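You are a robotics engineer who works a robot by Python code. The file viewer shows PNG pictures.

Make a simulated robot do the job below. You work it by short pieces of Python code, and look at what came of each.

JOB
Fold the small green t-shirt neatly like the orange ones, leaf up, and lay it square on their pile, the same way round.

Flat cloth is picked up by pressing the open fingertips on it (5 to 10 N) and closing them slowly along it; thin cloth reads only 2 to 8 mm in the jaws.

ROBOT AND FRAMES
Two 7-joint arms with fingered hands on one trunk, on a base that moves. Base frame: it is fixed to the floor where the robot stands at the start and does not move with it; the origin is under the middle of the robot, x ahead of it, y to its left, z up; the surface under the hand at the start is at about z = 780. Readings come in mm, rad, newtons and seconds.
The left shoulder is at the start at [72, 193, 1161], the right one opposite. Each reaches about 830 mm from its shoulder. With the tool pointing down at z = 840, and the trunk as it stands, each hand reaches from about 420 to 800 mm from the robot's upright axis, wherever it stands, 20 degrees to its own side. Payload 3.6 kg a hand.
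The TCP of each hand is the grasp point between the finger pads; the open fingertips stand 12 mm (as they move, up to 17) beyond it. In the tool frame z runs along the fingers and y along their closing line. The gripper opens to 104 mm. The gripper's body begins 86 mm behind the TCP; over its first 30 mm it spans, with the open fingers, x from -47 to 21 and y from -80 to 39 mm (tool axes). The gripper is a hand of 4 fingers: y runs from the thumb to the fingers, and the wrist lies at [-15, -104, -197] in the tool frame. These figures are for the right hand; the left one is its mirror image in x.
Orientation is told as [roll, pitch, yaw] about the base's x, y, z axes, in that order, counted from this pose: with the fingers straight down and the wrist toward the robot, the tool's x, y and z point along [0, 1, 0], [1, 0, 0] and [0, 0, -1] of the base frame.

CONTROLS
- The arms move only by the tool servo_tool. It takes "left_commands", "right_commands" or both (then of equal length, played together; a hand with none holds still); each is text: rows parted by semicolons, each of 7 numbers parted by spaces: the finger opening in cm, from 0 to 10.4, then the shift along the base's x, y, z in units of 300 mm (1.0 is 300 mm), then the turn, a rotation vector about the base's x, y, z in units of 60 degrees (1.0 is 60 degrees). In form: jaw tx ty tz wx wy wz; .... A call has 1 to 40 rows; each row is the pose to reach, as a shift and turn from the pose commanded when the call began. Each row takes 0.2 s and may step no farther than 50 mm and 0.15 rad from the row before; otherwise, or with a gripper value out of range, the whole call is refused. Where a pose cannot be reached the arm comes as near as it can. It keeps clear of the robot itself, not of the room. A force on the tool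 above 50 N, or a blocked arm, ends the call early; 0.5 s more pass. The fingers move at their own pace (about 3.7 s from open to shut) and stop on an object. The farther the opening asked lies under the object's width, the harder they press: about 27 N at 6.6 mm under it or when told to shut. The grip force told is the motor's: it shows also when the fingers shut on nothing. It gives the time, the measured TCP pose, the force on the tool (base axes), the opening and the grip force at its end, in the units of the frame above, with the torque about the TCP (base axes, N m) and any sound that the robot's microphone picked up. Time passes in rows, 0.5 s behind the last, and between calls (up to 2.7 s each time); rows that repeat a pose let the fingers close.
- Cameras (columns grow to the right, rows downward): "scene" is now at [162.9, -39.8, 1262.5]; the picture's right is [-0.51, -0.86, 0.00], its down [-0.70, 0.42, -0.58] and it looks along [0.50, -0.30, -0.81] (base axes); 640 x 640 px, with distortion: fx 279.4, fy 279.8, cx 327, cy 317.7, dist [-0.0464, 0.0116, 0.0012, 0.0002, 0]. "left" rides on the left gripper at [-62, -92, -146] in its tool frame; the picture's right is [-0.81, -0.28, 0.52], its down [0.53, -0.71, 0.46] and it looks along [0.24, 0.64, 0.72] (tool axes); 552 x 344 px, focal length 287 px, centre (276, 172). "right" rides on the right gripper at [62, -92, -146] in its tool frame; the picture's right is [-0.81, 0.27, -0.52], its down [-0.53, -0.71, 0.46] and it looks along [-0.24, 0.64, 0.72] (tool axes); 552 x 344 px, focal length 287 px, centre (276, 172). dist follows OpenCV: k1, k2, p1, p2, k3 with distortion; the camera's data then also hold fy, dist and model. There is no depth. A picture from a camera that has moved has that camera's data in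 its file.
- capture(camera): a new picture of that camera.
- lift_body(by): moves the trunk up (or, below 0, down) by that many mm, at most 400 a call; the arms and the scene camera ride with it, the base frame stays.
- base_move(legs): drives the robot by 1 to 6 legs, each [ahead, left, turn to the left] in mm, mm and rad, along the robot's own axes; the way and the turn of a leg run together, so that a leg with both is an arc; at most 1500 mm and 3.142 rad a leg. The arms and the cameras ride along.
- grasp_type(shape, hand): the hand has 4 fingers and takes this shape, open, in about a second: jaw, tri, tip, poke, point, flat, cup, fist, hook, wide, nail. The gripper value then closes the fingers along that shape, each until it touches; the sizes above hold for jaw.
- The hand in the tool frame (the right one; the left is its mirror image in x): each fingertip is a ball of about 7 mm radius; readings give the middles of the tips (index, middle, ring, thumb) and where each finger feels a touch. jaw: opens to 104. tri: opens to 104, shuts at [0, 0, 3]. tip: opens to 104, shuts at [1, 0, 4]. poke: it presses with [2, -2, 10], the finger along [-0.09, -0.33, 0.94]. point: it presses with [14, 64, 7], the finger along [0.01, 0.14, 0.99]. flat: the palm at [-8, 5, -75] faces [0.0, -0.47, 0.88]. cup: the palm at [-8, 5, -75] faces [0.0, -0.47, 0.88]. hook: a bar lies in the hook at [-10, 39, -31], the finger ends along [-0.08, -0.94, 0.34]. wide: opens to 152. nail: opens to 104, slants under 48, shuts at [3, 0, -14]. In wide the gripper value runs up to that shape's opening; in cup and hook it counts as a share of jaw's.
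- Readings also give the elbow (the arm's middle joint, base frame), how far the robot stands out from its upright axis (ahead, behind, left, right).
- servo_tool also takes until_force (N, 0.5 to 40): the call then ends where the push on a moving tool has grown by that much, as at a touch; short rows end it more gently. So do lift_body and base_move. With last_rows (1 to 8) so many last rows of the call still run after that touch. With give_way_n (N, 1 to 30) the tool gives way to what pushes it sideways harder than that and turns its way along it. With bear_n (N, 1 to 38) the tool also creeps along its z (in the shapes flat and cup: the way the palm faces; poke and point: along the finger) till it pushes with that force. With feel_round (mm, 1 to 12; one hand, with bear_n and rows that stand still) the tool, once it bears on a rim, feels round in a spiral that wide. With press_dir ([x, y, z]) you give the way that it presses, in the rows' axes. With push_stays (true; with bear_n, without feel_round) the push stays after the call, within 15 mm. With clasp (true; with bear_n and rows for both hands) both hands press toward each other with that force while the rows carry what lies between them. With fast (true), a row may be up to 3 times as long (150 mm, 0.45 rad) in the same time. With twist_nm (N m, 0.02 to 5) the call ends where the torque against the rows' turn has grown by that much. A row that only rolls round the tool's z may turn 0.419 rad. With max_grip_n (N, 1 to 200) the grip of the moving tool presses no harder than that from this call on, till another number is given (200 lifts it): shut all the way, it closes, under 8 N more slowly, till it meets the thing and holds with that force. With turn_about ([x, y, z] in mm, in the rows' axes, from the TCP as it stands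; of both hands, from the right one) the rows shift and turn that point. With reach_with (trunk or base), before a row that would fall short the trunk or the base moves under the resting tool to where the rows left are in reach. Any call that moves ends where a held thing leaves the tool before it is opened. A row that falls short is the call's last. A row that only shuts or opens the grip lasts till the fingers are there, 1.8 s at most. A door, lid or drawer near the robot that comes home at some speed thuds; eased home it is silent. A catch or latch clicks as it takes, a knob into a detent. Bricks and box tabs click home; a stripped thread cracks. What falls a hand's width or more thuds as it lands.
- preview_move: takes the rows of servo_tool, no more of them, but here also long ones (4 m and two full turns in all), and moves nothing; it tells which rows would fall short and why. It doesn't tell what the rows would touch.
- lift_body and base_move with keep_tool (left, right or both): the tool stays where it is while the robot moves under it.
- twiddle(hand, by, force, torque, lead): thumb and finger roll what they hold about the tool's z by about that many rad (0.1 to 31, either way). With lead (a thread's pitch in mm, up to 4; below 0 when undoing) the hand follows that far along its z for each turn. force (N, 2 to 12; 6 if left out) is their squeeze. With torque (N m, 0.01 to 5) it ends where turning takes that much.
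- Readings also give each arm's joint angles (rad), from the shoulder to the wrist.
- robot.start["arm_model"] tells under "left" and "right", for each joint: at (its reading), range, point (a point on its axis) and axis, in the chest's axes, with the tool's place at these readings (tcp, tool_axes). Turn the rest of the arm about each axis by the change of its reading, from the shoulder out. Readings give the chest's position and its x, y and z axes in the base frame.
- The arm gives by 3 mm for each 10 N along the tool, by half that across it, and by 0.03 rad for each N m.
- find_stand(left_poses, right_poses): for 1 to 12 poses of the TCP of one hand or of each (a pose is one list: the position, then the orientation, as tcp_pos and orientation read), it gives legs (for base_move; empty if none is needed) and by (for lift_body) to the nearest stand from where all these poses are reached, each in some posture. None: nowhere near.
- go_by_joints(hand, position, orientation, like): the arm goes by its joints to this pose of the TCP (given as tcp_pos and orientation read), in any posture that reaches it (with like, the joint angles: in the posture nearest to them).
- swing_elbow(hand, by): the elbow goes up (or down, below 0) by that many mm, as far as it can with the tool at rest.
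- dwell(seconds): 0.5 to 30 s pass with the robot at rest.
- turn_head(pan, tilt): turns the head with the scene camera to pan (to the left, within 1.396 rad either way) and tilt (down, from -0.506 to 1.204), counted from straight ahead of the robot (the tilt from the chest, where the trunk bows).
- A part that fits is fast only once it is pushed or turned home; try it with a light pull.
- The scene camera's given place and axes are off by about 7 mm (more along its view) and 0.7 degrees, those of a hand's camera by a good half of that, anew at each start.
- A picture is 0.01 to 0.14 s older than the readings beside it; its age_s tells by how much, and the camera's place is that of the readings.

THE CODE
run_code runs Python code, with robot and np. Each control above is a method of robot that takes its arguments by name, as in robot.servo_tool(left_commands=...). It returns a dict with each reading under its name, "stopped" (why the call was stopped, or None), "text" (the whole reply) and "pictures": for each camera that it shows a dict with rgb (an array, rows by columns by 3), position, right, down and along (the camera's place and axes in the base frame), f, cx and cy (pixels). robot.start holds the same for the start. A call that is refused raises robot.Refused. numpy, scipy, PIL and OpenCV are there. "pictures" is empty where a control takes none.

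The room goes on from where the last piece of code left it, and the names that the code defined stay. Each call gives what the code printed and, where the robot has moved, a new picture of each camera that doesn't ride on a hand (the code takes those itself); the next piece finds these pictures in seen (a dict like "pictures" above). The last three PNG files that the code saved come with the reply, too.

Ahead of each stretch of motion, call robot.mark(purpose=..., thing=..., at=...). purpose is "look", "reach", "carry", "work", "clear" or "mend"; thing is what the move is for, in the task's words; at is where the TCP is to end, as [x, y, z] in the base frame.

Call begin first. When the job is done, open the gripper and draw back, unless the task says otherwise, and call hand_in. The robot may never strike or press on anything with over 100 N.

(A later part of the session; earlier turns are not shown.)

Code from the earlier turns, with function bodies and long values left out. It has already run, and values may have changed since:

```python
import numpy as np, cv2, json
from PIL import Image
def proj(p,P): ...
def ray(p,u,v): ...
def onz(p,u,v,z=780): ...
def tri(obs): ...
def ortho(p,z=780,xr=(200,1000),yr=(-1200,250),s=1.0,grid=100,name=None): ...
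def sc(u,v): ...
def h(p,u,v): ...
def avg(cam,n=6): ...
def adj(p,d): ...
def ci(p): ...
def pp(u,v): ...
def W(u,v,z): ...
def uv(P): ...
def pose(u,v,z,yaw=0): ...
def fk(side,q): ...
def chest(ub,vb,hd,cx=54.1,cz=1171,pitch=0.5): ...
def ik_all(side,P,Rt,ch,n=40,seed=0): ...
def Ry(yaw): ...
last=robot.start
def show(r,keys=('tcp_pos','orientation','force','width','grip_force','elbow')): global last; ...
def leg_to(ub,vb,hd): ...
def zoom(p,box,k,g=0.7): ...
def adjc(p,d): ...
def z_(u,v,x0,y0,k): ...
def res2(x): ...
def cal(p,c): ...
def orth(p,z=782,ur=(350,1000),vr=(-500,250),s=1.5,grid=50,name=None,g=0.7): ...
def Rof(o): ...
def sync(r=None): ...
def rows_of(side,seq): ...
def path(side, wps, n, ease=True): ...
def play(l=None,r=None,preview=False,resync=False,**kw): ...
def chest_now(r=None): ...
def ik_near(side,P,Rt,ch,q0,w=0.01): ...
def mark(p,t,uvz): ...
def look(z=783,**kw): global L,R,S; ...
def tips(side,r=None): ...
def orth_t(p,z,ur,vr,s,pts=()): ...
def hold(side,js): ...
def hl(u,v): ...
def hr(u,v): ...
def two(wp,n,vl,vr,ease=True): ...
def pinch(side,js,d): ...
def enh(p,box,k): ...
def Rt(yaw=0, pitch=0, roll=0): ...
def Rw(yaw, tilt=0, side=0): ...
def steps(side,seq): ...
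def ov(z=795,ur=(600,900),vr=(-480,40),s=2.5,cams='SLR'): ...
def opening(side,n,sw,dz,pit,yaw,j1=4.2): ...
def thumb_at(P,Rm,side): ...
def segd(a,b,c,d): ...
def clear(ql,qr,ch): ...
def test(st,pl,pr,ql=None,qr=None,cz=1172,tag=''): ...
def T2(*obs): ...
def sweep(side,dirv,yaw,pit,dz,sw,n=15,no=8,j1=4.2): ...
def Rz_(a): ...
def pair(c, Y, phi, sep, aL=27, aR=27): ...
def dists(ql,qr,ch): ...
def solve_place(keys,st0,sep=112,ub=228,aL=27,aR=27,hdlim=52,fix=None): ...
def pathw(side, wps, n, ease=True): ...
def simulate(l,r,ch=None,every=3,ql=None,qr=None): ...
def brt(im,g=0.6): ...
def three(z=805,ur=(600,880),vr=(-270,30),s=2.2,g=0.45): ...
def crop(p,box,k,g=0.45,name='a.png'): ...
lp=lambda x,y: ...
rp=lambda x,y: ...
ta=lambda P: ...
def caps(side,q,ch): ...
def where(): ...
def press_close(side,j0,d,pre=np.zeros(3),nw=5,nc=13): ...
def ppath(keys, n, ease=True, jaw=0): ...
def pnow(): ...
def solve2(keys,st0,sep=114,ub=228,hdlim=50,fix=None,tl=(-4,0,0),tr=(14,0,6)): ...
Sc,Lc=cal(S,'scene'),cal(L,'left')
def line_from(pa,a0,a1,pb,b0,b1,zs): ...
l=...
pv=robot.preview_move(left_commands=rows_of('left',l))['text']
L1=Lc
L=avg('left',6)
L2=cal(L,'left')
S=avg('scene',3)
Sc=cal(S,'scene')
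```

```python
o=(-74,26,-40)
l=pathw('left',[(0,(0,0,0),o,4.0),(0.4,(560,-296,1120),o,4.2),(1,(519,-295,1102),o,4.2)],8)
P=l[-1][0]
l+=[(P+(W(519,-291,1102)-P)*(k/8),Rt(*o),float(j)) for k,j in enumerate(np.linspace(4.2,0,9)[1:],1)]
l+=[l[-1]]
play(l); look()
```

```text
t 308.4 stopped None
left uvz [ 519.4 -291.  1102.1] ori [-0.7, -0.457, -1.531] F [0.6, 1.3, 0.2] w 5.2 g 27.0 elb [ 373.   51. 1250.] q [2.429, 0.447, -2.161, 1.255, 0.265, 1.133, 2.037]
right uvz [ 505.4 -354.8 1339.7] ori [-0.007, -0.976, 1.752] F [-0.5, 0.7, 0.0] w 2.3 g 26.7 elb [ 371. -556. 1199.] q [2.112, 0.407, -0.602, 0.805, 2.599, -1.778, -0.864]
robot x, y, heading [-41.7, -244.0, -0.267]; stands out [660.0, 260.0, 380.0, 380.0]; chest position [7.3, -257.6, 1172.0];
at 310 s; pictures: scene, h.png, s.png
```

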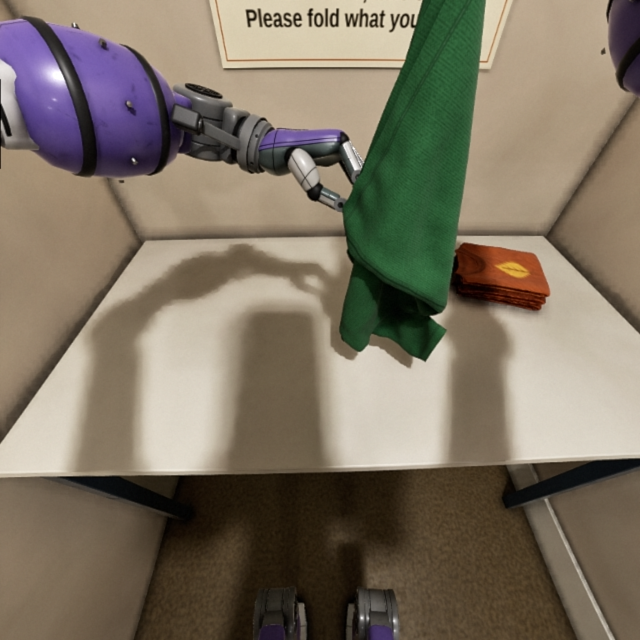

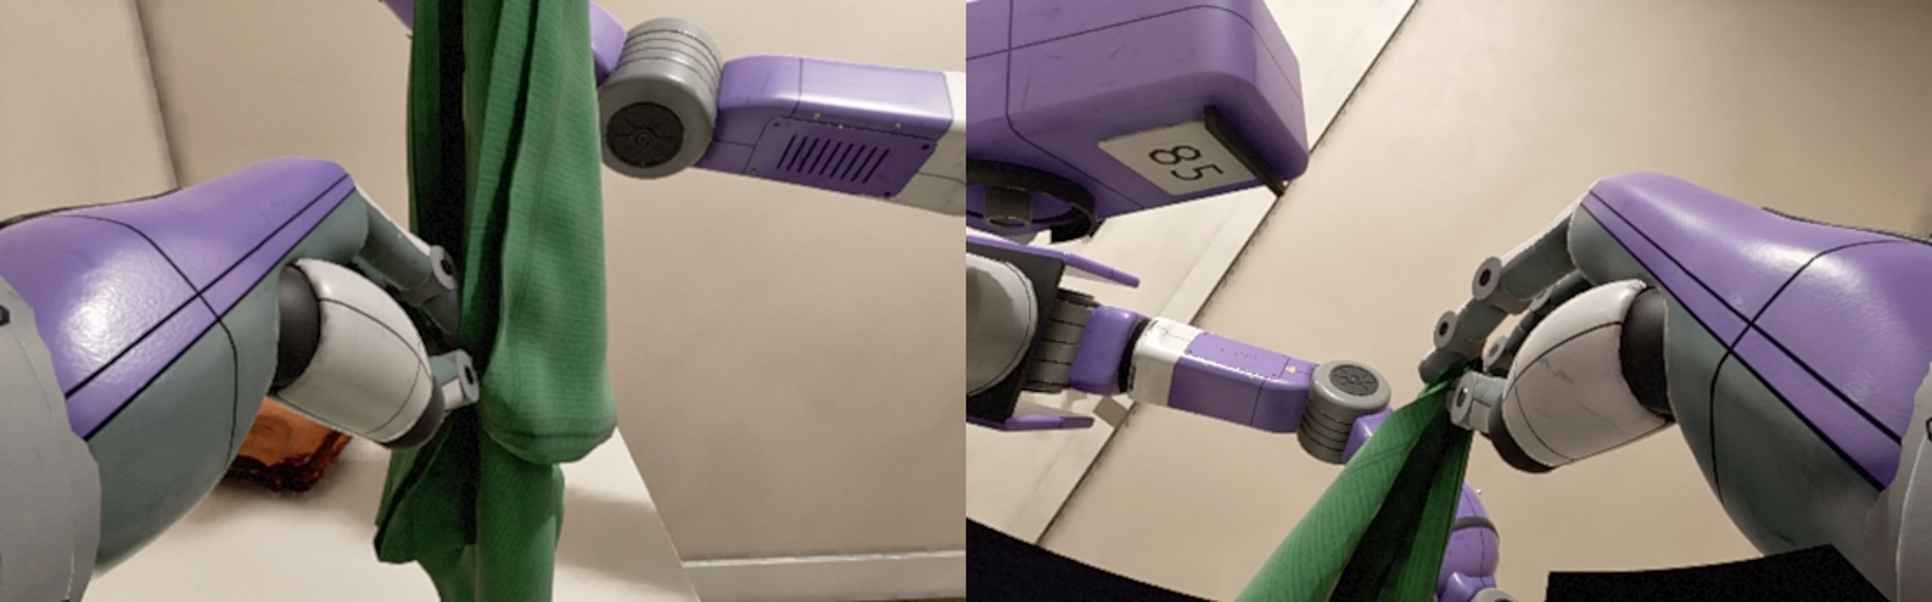

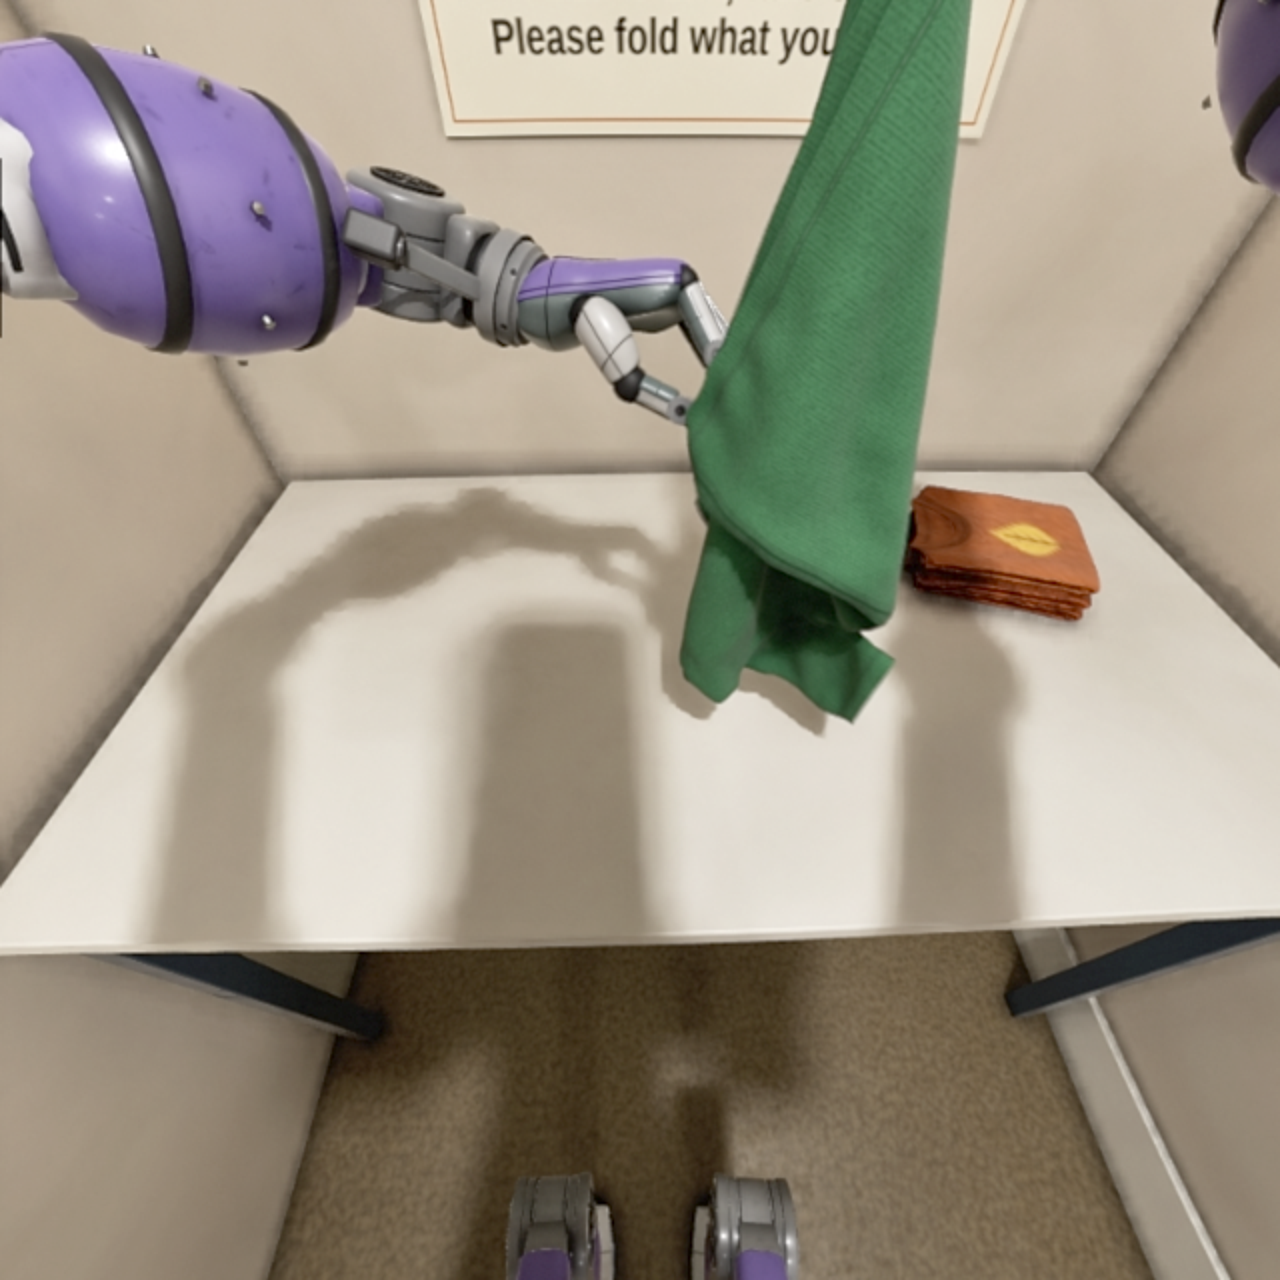

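```python
n=20
l=pathw('left',[(0,(0,0,0),(-74,26,-40),0),(0.45,(555,-205,1165),(-48,36,-22),0),(1,(610,-130,1290),(-15,45,0),0)],n)
r=pathw('right',[(0,(0,0,0),(114,56,0),0),(0.45,(565,-365,1325),(66,46,0),0),(1,(610,-370,1290),(15,45,0),0)],n)
print(steps('left',l),steps('right',r),[int(np.linalg.norm(a[0]-b[0])) for a,b in zip(l,r)]); simulate(l,r,every=2)
pv=robot.preview_move(left_commands=rows_of('left',l),right_commands=rows_of('right',r))['text']; print(pv)
print(last['text'])
```

```text
(np.float64(16.655869860326664), 0.09928692167076929) (np.float64(7.773564592629152), 0.109292517182513) [245, 243, 240, 238, 235, 233, 231, 228, 226, 225, 223, 223, 223, 223, 225, 227, 230, 233, 237, 239]
0 0.0 [ 2.4  0.5 -2.2  1.3  0.3  1.1  2. ] 0.0 [ 2.1  0.4 -0.6  0.9  2.6 -1.7 -0.9] arm-arm 153 fing/thumb vl 116 vr -620 umax 657 zmin 1114
2 0.0 [ 2.5  0.6 -2.2  1.4  0.3  1.   2. ] 0.0 [ 2.1  0.5 -0.6  1.   2.5 -1.6 -0.8] arm-arm 156 fing/thumb vl 144 vr -641 umax 639 zmin 1114
4 0.0 [ 2.6  0.7 -2.2  1.5  0.2  0.8  2. ] 0.0 [ 2.1  0.6 -0.6  1.1  2.4 -1.4 -0.8] arm-arm 154 fing/fing vl 175 vr -665 umax 613 zmin 1114
6 0.0 [ 2.7  0.8 -2.2  1.7  0.2  0.6  2. ] 0.0 [ 2.1  0.7 -0.7  1.3  2.3 -1.3 -0.6] arm-arm 155 fing/fing vl 203 vr -688 umax 605 zmin 1114
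8 0.0 [ 2.8  0.9 -2.3  1.8  0.2  0.4  2. ] 0.0 [ 2.1  0.8 -0.7  1.5  2.1 -1.1 -0.5] arm-arm 157 fing/fing vl 223 vr -710 umax 612 zmin 1114
10 0.0 [ 2.9  0.9 -2.4  1.9  0.2  0.2  2. ] 0.0 [ 2.1  0.9 -0.8  1.6  1.9 -0.9 -0.2] arm-arm 156 fing/fing vl 232 vr -727 umax 626 zmin 1114
12 0.106 [ 3.   1.  -2.3  1.9 -0.8  0.1  3. ] 0.0 [ 2.1  0.9 -0.9  1.8  1.6 -0.8  0.2] arm-arm 161 fing/fing vl 242 vr -736 umax 638 zmin 1114
14 0.381 [ 3.   1.  -2.3  1.9 -0.8  0.1  3. ] 0.0 [ 2.2  0.9 -1.   1.9  1.2 -0.9  0.5] arm-arm 172 fing/fing vl 243 vr -735 umax 654 zmin 1114
16 0.621 [ 3.   1.  -2.2  1.8 -0.9  0.1  3. ] 0.0 [ 2.2  0.9 -1.   1.9  1.  -1.   0.7] arm-arm 186 fing/fing vl 242 vr -728 umax 672 zmin 1114
18 0.807 [ 3.   1.  -2.2  1.7 -0.9  0.2  3. ] 0.0 [ 2.2  0.8 -1.   2.   0.9 -1.1  0.9] arm-arm 200 fing/fing vl 238 vr -719 umax 685 zmin 1114
19 0.876 [ 3.   1.  -2.2  1.7 -0.9  0.2  3. ] 0.0 [ 2.2  0.8 -1.   2.   0.8 -1.1  0.9] arm-arm 206 fing/fing vl 236 vr -716 umax 691 zmin 1114
left hand would fall short: row 13, 14, 15, 16, 17, 18, 19, 20 (row 13: joint 1, 7 at its end (1 is at the shoulder); short by 8.0 mm and 0.07 rad; another posture of the arm reaches the last pose; with reach_with the robot looks for a place from which the rows are in reach)
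left fingertips at the last pose, as now bent (base frame): [[563.0, -284.0, 1292.0], [571.0, -267.0, 1293.0], [577.0, -251.0, 1291.0], [563.0, -274.0, 1296.0]]
right fingertips at the last pose, as now bent (base frame): [[513.0, -495.0, 1294.0], [514.0, -517.0, 1294.0], [507.0, -533.0, 1293.0], [505.0, -506.0, 1293.0]]
time_s: 308.4
left_tcp_pos: [434.3, -407.2, 1102.1]
left_orientation: [-0.7, -0.457, -1.531]
left_force: [0.6, 1.3, 0.2]
left_wrist_torque: [-0.03, 0.03, 0.06]
left_width: 5.2
left_grip_force: 27.0
left_shape: jaw
left_fingertips: [[-7.2, 5.4, 1.7], [11.0, 7.0, 1.5], [27.0, 5.6, 1.7], [2.2, 5.1, -2.0]]
left_joint angles: [2.429, 0.447, -2.161, 1.255, 0.265, 1.133, 2.037]
left_elbow: [374.0, -40.0, 1250.0]
right_tcp_pos: [405.4, -465.8, 1339.7]
right_orientation: [-0.007, -0.976, 1.752]
right_force: [-0.5, 0.7, 0.0]
right_wrist_torque: [-0.12, -0.01, -0.06]
right_width: 2.3
right_grip_force: 26.7
right_shape: jaw
right_fingertips: [[10.4, 9.9, 4.3], [-11.2, 10.0, 3.9], [-26.5, 4.0, 0.0], [0.1, 2.8, -1.1]]
right_joint angles: [2.112, 0.407, -0.602, 0.805, 2.599, -1.778, -0.864]
right_elbow: [227.0, -629.0, 1199.0]
left joints allow a turn about the tool's z of: [0.873, -0.873]
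trunk travel left (down, up): [-396.0, 140.0]
robot x, y, heading: [-41.7, -244.0, -0.267]
stands out: [660.0, 260.0, 380.0, 380.0]
chest position: [7.3, -257.6, 1172.0]
chest axes: [[0.8473, -0.2308, -0.4784], [0.2628, 0.9648, 0.0], [0.4616, -0.1257, 0.8781]]
head pan, tilt: [0.0, 0.848]
at 310 s; pictures: scene
```

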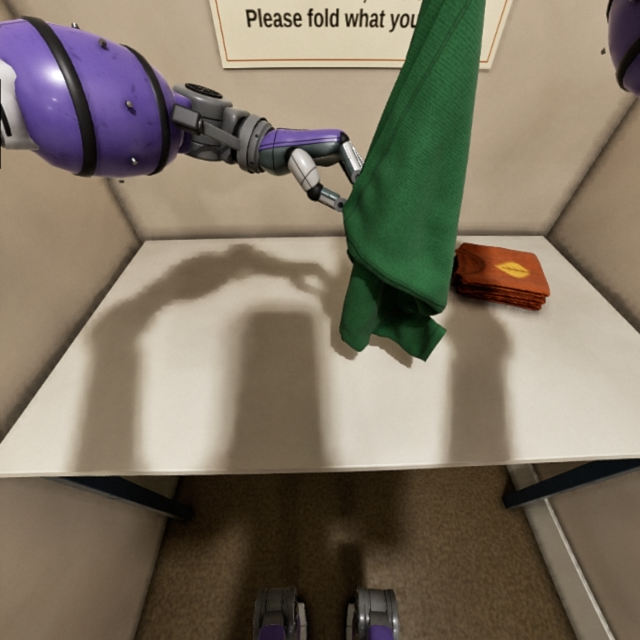

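```python
n=22
for mid,end in [(((570,-245,1112),(-30,45,-8)),((630,-140,1280),(-8,55,0))),(((570,-245,1112),(-25,50,0)),((630,-140,1280),(-8,55,8)))]:
    l=pathw('left',[(0,(0,0,0),(-74,26,-40),0),(0.5,*mid,0),(1,*end,0)],n)
    r=pathw('right',[(0,(0,0,0),(114,56,0),0),(0.5,(575,-365,1315),(60,46,0),0),(1,(630,-380,1280),(12,50,0),0)],n)
    print(steps('left',l),steps('right',r),[int(np.linalg.norm(a[0]-b[0])) for a,b in zip(l,r)]); simulate(l,r,every=3)
    try:
        pv=robot.preview_move(left_commands=rows_of('left',l),right_commands=rows_of('right',r))['text']; print(pv)
    except robot.Refused as e: print(e)
```

```text
(np.float64(23.38338734081915), 0.12990657231544003) (np.float64(8.017915332868998), 0.1021550957317489) [246, 245, 244, 242, 241, 240, 239, 237, 237, 236, 235, 233, 229, 223, 217, 213, 212, 214, 218, 225, 232, 240]
0 0.0 [ 2.5  0.5 -2.2  1.3  0.3  1.   2. ] 0.0 [ 2.1  0.4 -0.6  0.9  2.6 -1.7 -0.9] arm-arm 152 fing/thumb vl 120 vr -619 umax 658 zmin 1114
3 0.0 [ 2.5  0.7 -2.1  1.7  0.3  0.6  1.9] 0.0 [ 2.1  0.5 -0.6  1.   2.5 -1.5 -0.8] arm-arm 152 fing/thumb vl 171 vr -649 umax 629 zmin 1114
6 0.0 [ 2.5  0.8 -2.   2.   0.2 -0.   1.8] 0.0 [ 2.   0.7 -0.7  1.3  2.3 -1.3 -0.7] arm-arm 152 fing/fing vl 211 vr -683 umax 600 zmin 1114
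9 0.0 [ 2.4  0.9 -1.9  2.2  0.1 -0.5  1.8] 0.0 [ 2.   0.8 -0.8  1.5  2.1 -1.  -0.4] arm-arm 157 fing/fing vl 219 vr -713 umax 617 zmin 1114
12 0.0 [ 2.4  0.9 -1.9  2.2  0.1 -0.9  1.8] 0.0 [ 2.1  0.9 -0.9  1.7  1.7 -0.8 -0. ] arm-arm 162 fing/fing vl 213 vr -733 umax 639 zmin 1114
15 0.0 [ 2.5  0.8 -1.9  2.2  0.2 -1.   1.8] 0.0 [ 2.1  0.9 -1.   1.9  1.2 -0.8  0.5] arm-arm 159 fing/fing vl 210 vr -736 umax 658 zmin 1114
18 0.0 [ 2.7  0.9 -1.9  2.2  0.3 -1.1  1.7] 0.0 [ 2.1  0.9 -1.   1.9  0.8 -1.   0.8] arm-arm 169 cam/cam vl 212 vr -726 umax 671 zmin 1114
21 0.0 [ 2.7  0.9 -1.9  2.1  0.4 -1.   1.6] 0.0 [ 2.1  0.8 -1.   2.   0.6 -1.1  0.9] arm-arm 145 cam/cam vl 215 vr -715 umax 678 zmin 1114
every row is in reach
left fingertips at the last pose, as now bent (base frame): [[581.0, -298.0, 1283.0], [587.0, -280.0, 1284.0], [591.0, -263.0, 1282.0], [579.0, -288.0, 1286.0]]
right fingertips at the last pose, as now bent (base frame): [[530.0, -510.0, 1285.0], [530.0, -532.0, 1285.0], [522.0, -547.0, 1283.0], [522.0, -520.0, 1283.0]]
(np.float64(23.38338734081915), 0.16006827138628876) (np.float64(8.017915332868998), 0.1021550957317489) [246, 245, 244, 242, 241, 240, 239, 237, 237, 236, 235, 233, 229, 223, 217, 213, 212, 214, 218, 225, 232, 240]
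0 0.0 [ 2.5  0.5 -2.2  1.4  0.3  1.   2. ] 0.0 [ 2.1  0.4 -0.6  0.9  2.6 -1.7 -0.9] arm-arm 152 fing/thumb vl 124 vr -619 umax 658 zmin 1114
3 0.0 [ 2.5  0.7 -2.1  1.8  0.3  0.4  1.8] 0.0 [ 2.1  0.5 -0.6  1.   2.5 -1.5 -0.8] arm-arm 151 fing/thumb vl 185 vr -649 umax 629 zmin 1114
6 0.0 [ 2.4  0.9 -1.9  2.1  0.1 -0.3  1.8] 0.0 [ 2.   0.7 -0.7  1.3  2.3 -1.3 -0.7] arm-arm 152 fing/fing vl 220 vr -683 umax 599 zmin 1114
9 0.0 [ 2.3  0.8 -1.9  2.3  0.  -0.9  1.8] 0.0 [ 2.   0.8 -0.8  1.5  2.1 -1.  -0.4] arm-arm 157 fing/fing vl 203 vr -713 umax 616 zmin 1106
12 0.0 [ 2.4  0.8 -1.9  2.3  0.  -1.2  1.8] 0.0 [ 2.1  0.9 -0.9  1.7  1.7 -0.8 -0. ] arm-arm 158 fing/thumb vl 186 vr -733 umax 639 zmin 1112
15 0.0 [ 2.5  0.7 -1.8  2.2  0.2 -1.3  1.7] 0.0 [ 2.1  0.9 -1.   1.9  1.2 -0.8  0.5] arm-arm 157 fing/fing vl 183 vr -736 umax 658 zmin 1114
18 0.0 [ 2.6  0.8 -1.8  2.2  0.3 -1.3  1.6] 0.0 [ 2.1  0.9 -1.   1.9  0.8 -1.   0.8] arm-arm 146 cam/cam vl 191 vr -726 umax 671 zmin 1114
21 0.0 [ 2.6  0.8 -1.7  2.1  0.4 -1.2  1.5] 0.0 [ 2.1  0.8 -1.   2.   0.6 -1.1  0.9] arm-arm 123 cam/cam vl 200 vr -715 umax 678 zmin 1114
every row is in reach
left fingertips at the last pose, as now bent (base frame): [[582.0, -298.0, 1282.0], [586.0, -279.0, 1284.0], [588.0, -262.0, 1284.0], [579.0, -288.0, 1286.0]]
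right fingertips at the last pose, as now bent (base frame): [[530.0, -510.0, 1285.0], [530.0, -532.0, 1285.0], [522.0, -547.0, 1283.0], [522.0, -520.0, 1283.0]]
at 310 s; pictures: scene
```

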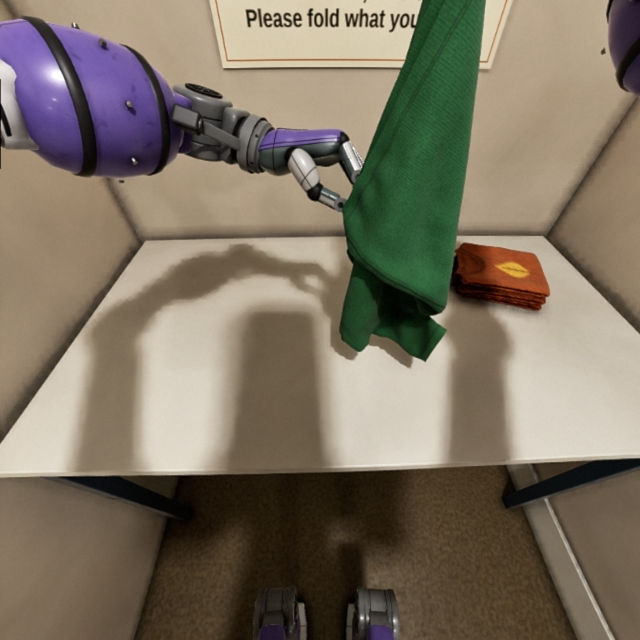

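```python
mark('mend','green t-shirt, spread it by both hem corners',(630,-260,1280))
n=22; mid,end=((570,-245,1112),(-30,45,-8)),((630,-140,1280),(-8,55,0))
l=pathw('left',[(0,(0,0,0),(-74,26,-40),0),(0.5,*mid,0),(1,*end,0)],n)
r=pathw('right',[(0,(0,0,0),(114,56,0),0),(0.5,(575,-365,1315),(60,46,0),0),(1,(630,-380,1280),(12,50,0),0)],n)
play(l,r); look()
```

```text
t 314.7 stopped None
left uvz [ 630.4 -139.6 1280.2] ori [-0.002, -0.963, -0.382] F [-0.8, -0.7, -0.1] w 0.3 g 26.9 elb [ 284.  163. 1274.] q [2.627, 0.888, -1.737, 2.079, 0.429, -1.058, 1.513]
right uvz [ 630.1 -379.8 1279.6] ori [0.002, -0.873, -0.035] F [0.4, 1.0, -0.2] w 2.0 g 26.5 elb [ 301. -664. 1186.] q [2.11, 0.85, -1.056, 1.993, 0.618, -1.086, 0.99]
robot x, y, heading [-41.7, -244.0, -0.267]; stands out [640.0, 260.0, 480.0, 480.0]; chest position [7.1, -257.6, 1172.3];
at 318 s; pictures: scene, h.png, s.png
```

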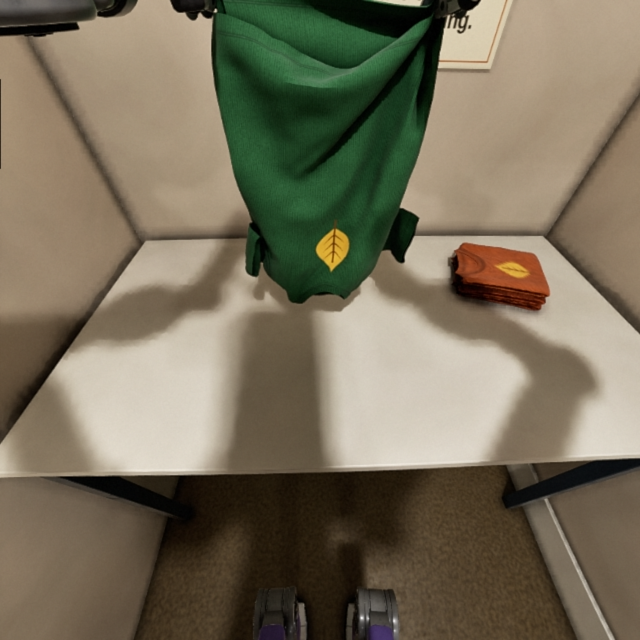

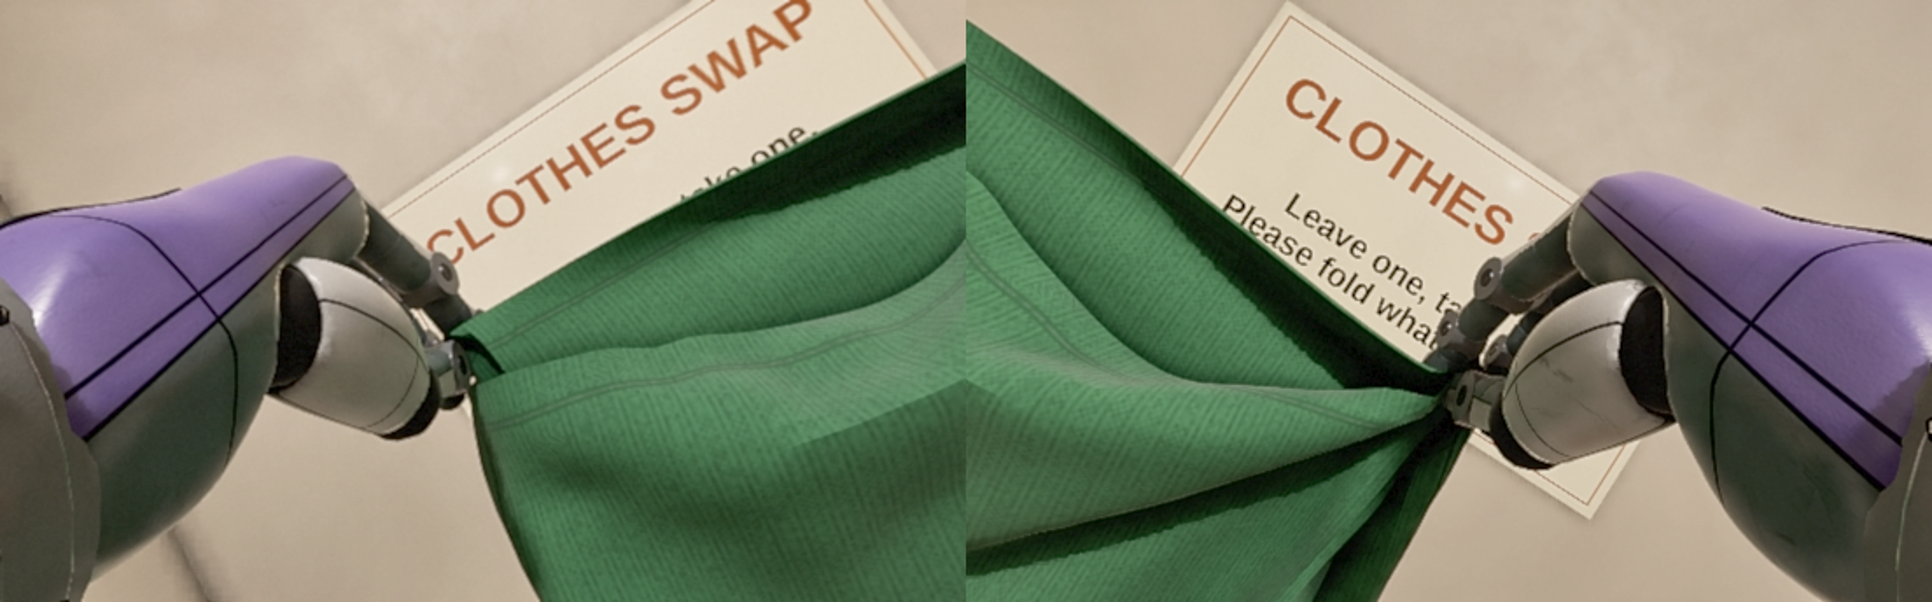

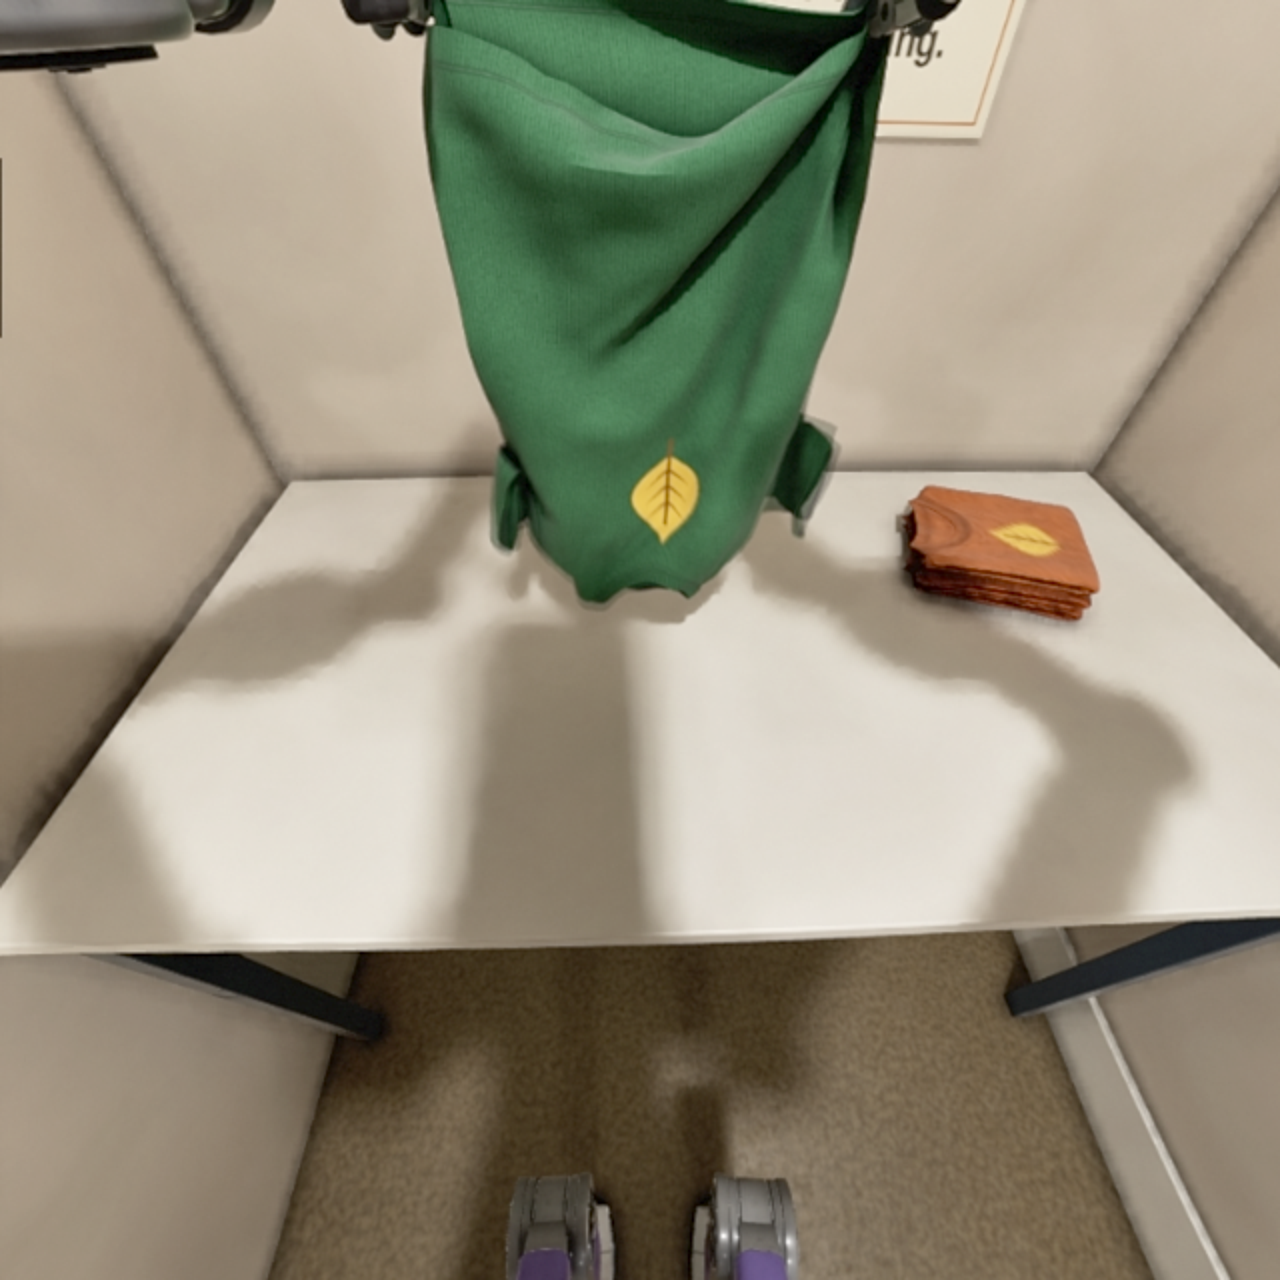

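```python
k0=pnow(); print(k0)
keys=[k0,(0.27,(835,-245,1272),0,240,(-6,56,0),(8,54,0)),(0.36,(815,-245,1225),0,240,(-6,54,0),(8,52,0)),(0.7,(575,-240,985),0,242,(-8,42,0),(8,42,0)),(0.9,(435,-240,845),0,244,(-10,28,0),(10,28,0)),(1,(378,-240,803),0,244,(-10,22,0),(10,22,0))]
l,r=ppath(keys,38)
print(steps('left',l),steps('right',r)); simulate(l,r,every=4); play(l,r,preview=True)
S=avg('scene',3)
```

```text
(0, (np.float64(630.0), np.float64(-260.00000000000006), np.float64(1280.0)), np.float64(5.684341886080802e-14), 240.00000000000014, (np.float64(-8.0), np.float64(55.0), np.float64(0.0)), (np.float64(12.0), np.float64(50.0), np.float64(0.0)))
(np.float64(37.2306816075512), 0.038265526136051164) (np.float64(37.22611593936785), 0.039084761391050826)
0 0.0 [ 2.6  0.9 -1.7  2.   0.4 -1.   1.5] 0.0 [ 2.1  0.8 -1.1  1.9  0.6 -1.1  1. ] arm-arm 143 cam/cam vl 212 vr -711 umax 697 zmin 1115
4 0.0 [ 2.5  0.7 -1.8  1.6  0.4 -0.8  1.5] 0.0 [ 2.1  0.6 -1.1  1.6  0.5 -0.9  0.9] arm-arm 135 cam/cam vl 177 vr -665 umax 785 zmin 1115
8 0.0 [ 2.4  0.5 -1.8  1.2  0.4 -0.6  1.5] 0.0 [ 2.1  0.4 -1.1  1.1  0.5 -0.6  0.8] arm-arm 126 cam/cam vl 129 vr -609 umax 860 zmin 1115
12 0.0 [ 2.4  0.5 -1.8  1.1  0.3 -0.5  1.5] 0.0 [ 2.1  0.4 -1.2  1.   0.4 -0.6  0.8] arm-arm 124 cam/cam vl 117 vr -595 umax 878 zmin 1115
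16 0.0 [ 2.3  0.7 -1.8  1.5  0.2 -0.7  1.6] 0.0 [ 1.9  0.5 -1.1  1.4  0.3 -0.8  1. ] arm-arm 124 cam/cam vl 164 vr -642 umax 829 zmin 1079
20 0.0 [ 2.2  0.9 -1.8  2.   0.  -1.   1.7] 0.0 [ 1.7  0.7 -1.1  1.9  0.1 -1.   1.2] arm-arm 127 cam/cam vl 216 vr -694 umax 730 zmin 1022
24 0.0 [ 2.   1.  -1.9  2.3 -0.2 -1.2  1.8] 0.0 [ 1.4  0.9 -1.2  2.3 -0.1 -1.2  1.3] arm-arm 131 cam/cam vl 244 vr -724 umax 627 zmin 981
28 0.0 [ 1.8  1.  -2.   2.4 -0.3 -1.3  1.8] 0.0 [ 1.2  1.  -1.3  2.4 -0.3 -1.2  1.4] arm-arm 138 cam/cam vl 252 vr -739 umax 544 zmin 937
32 0.0 [ 1.7  1.  -2.1  2.5 -0.5 -1.4  1.8] 0.0 [ 1.   1.  -1.4  2.4 -0.4 -1.2  1.4] arm-arm 140 cam/cam vl 250 vr -743 umax 480 zmin 894
36 0.0 [ 1.6  1.  -2.2  2.5 -0.5 -1.4  1.9] 0.0 [ 1.   1.  -1.5  2.5 -0.5 -1.3  1.5] arm-arm 137 cam/cam vl 246 vr -744 umax 440 zmin 873
37 0.0 [ 1.6  1.  -2.2  2.5 -0.5 -1.4  1.9] 0.0 [ 0.9  1.  -1.5  2.5 -0.5 -1.3  1.5] arm-arm 137 cam/cam vl 245 vr -744 umax 433 zmin 870
every row is in reach
left fingertips at the last pose, as now bent (base frame): [[339.0, -215.0, 802.0], [349.0, -197.0, 802.0], [352.0, -182.0, 803.0], [347.0, -208.0, 812.0]]
right fingertips at the last pose, as now bent (base frame): [[293.0, -432.0, 803.0], [291.0, -454.0, 803.0], [282.0, -469.0, 804.0], [284.0, -443.0, 805.0]]
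at 322 s; pictures: scene
```

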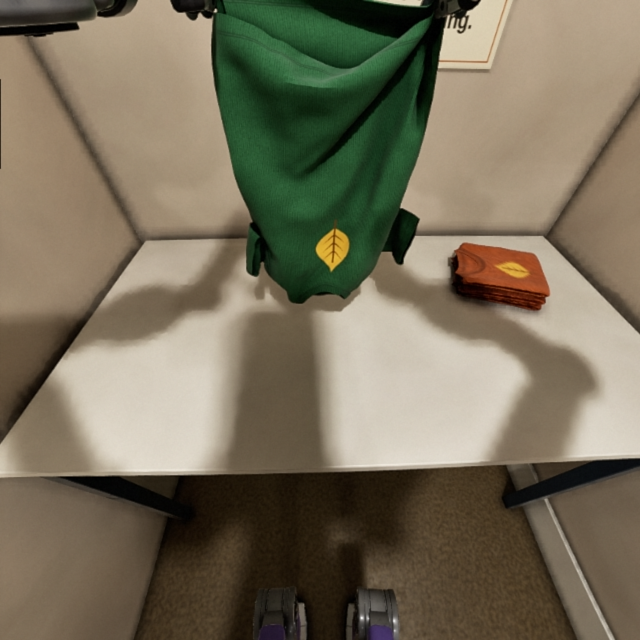

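```python
mark('mend','green t-shirt, lay it face down',(378,-240,803))
LL,RR=l,r
play(LL[:26],RR[:26]); look()
```

```text
t 328.5 stopped None
left uvz [ 555.1 -118.8  964.2] ori [0.003, -0.709, -0.391] F [-0.1, -0.4, -0.3] w 0.3 g 26.9 elb [ 280.  192. 1134.] q [1.977, 1.026, -1.936, 2.353, -0.223, -1.22, 1.784]
right uvz [ 555.3 -360.4  964.5] ori [0.005, -0.71, -0.106] F [0.6, 0.7, -0.5] w 2.0 g 26.5 elb [ 245. -673. 1026.] q [1.344, 0.901, -1.211, 2.314, -0.194, -1.18, 1.356]
robot x, y, heading [-41.7, -244.0, -0.267]; stands out [570.0, 260.0, 510.0, 490.0]; chest position [7.6, -257.8, 1171.1];
at 329 s; pictures: scene, h.png, s.png
```

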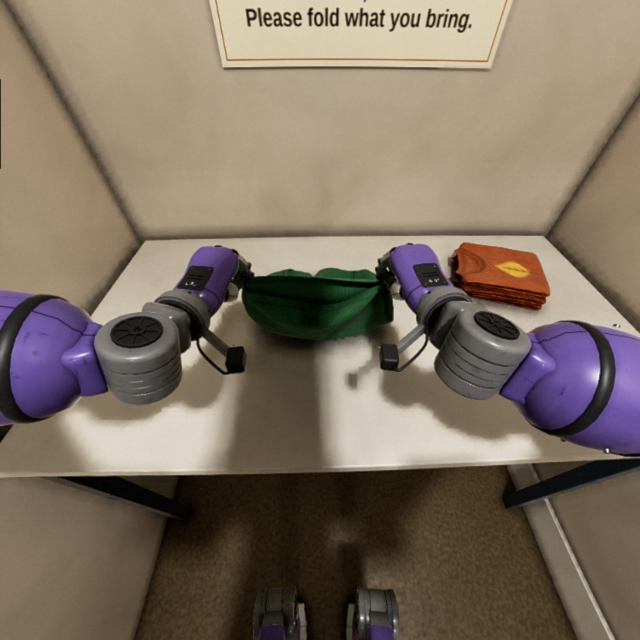

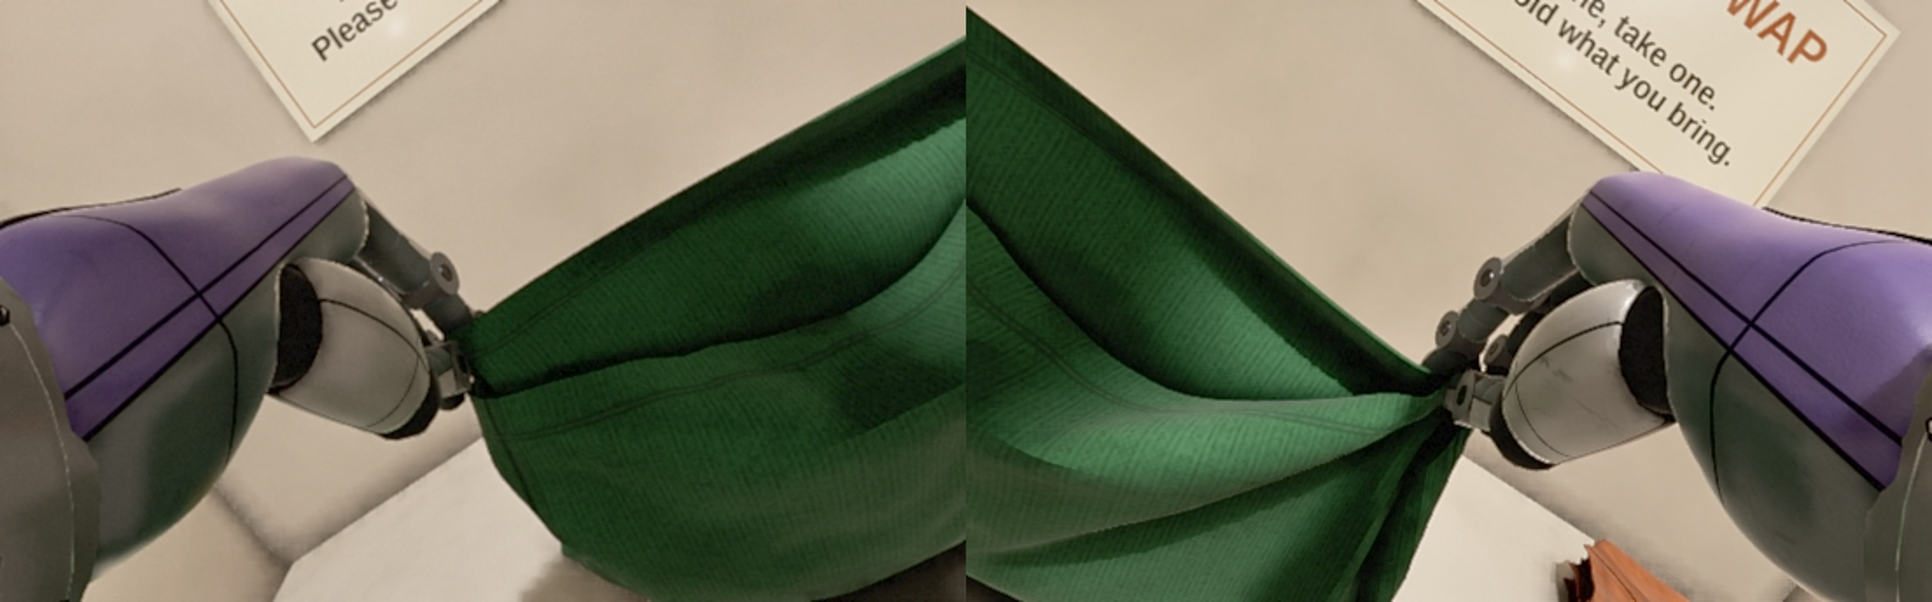

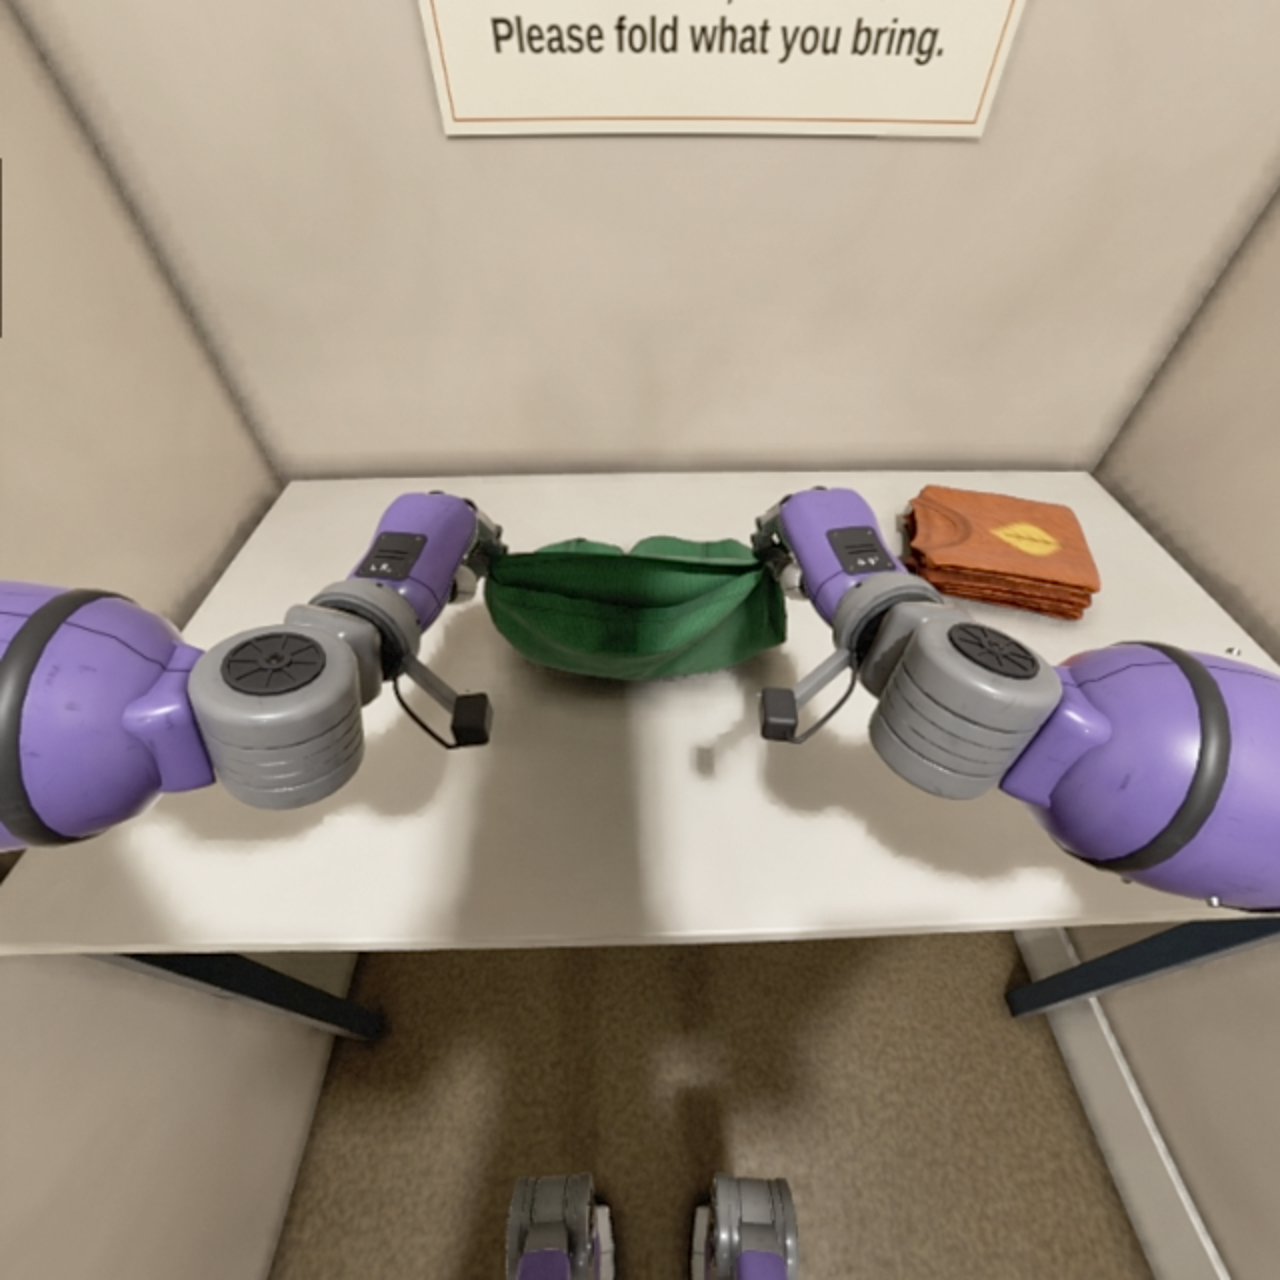

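```python
play(LL[26:],RR[26:]); look()
S=avg('scene',8)
Image.fromarray(orth(cal(S,'scene'),790,(300,920),(-560,60),1.8,g=0.45)).save('a.png')
```

```text
t 332.1 stopped None
left uvz [ 378.1 -118.5  803. ] ori [-0.002, -0.386, -0.414] F [-0.4, -0.7, -0.2] w 0.3 g 26.4 elb [ 246.  193. 1052.] q [1.518, 1.019, -2.129, 2.491, -0.517, -1.429, 1.826]
right uvz [ 378.3 -362.   803.5] ori [0.004, -0.386, -0.066] F [1.0, 0.8, -0.2] w 2.0 g 26.9 elb [ 163. -690.  989.] q [0.949, 0.997, -1.471, 2.468, -0.49, -1.283, 1.47]
robot x, y, heading [-41.7, -244.0, -0.267]; stands out [410.0, 260.0, 520.0, 500.0]; chest position [7.4, -257.7, 1171.7];
at 332 s; pictures: scene, h.png, s.png, a.png
```

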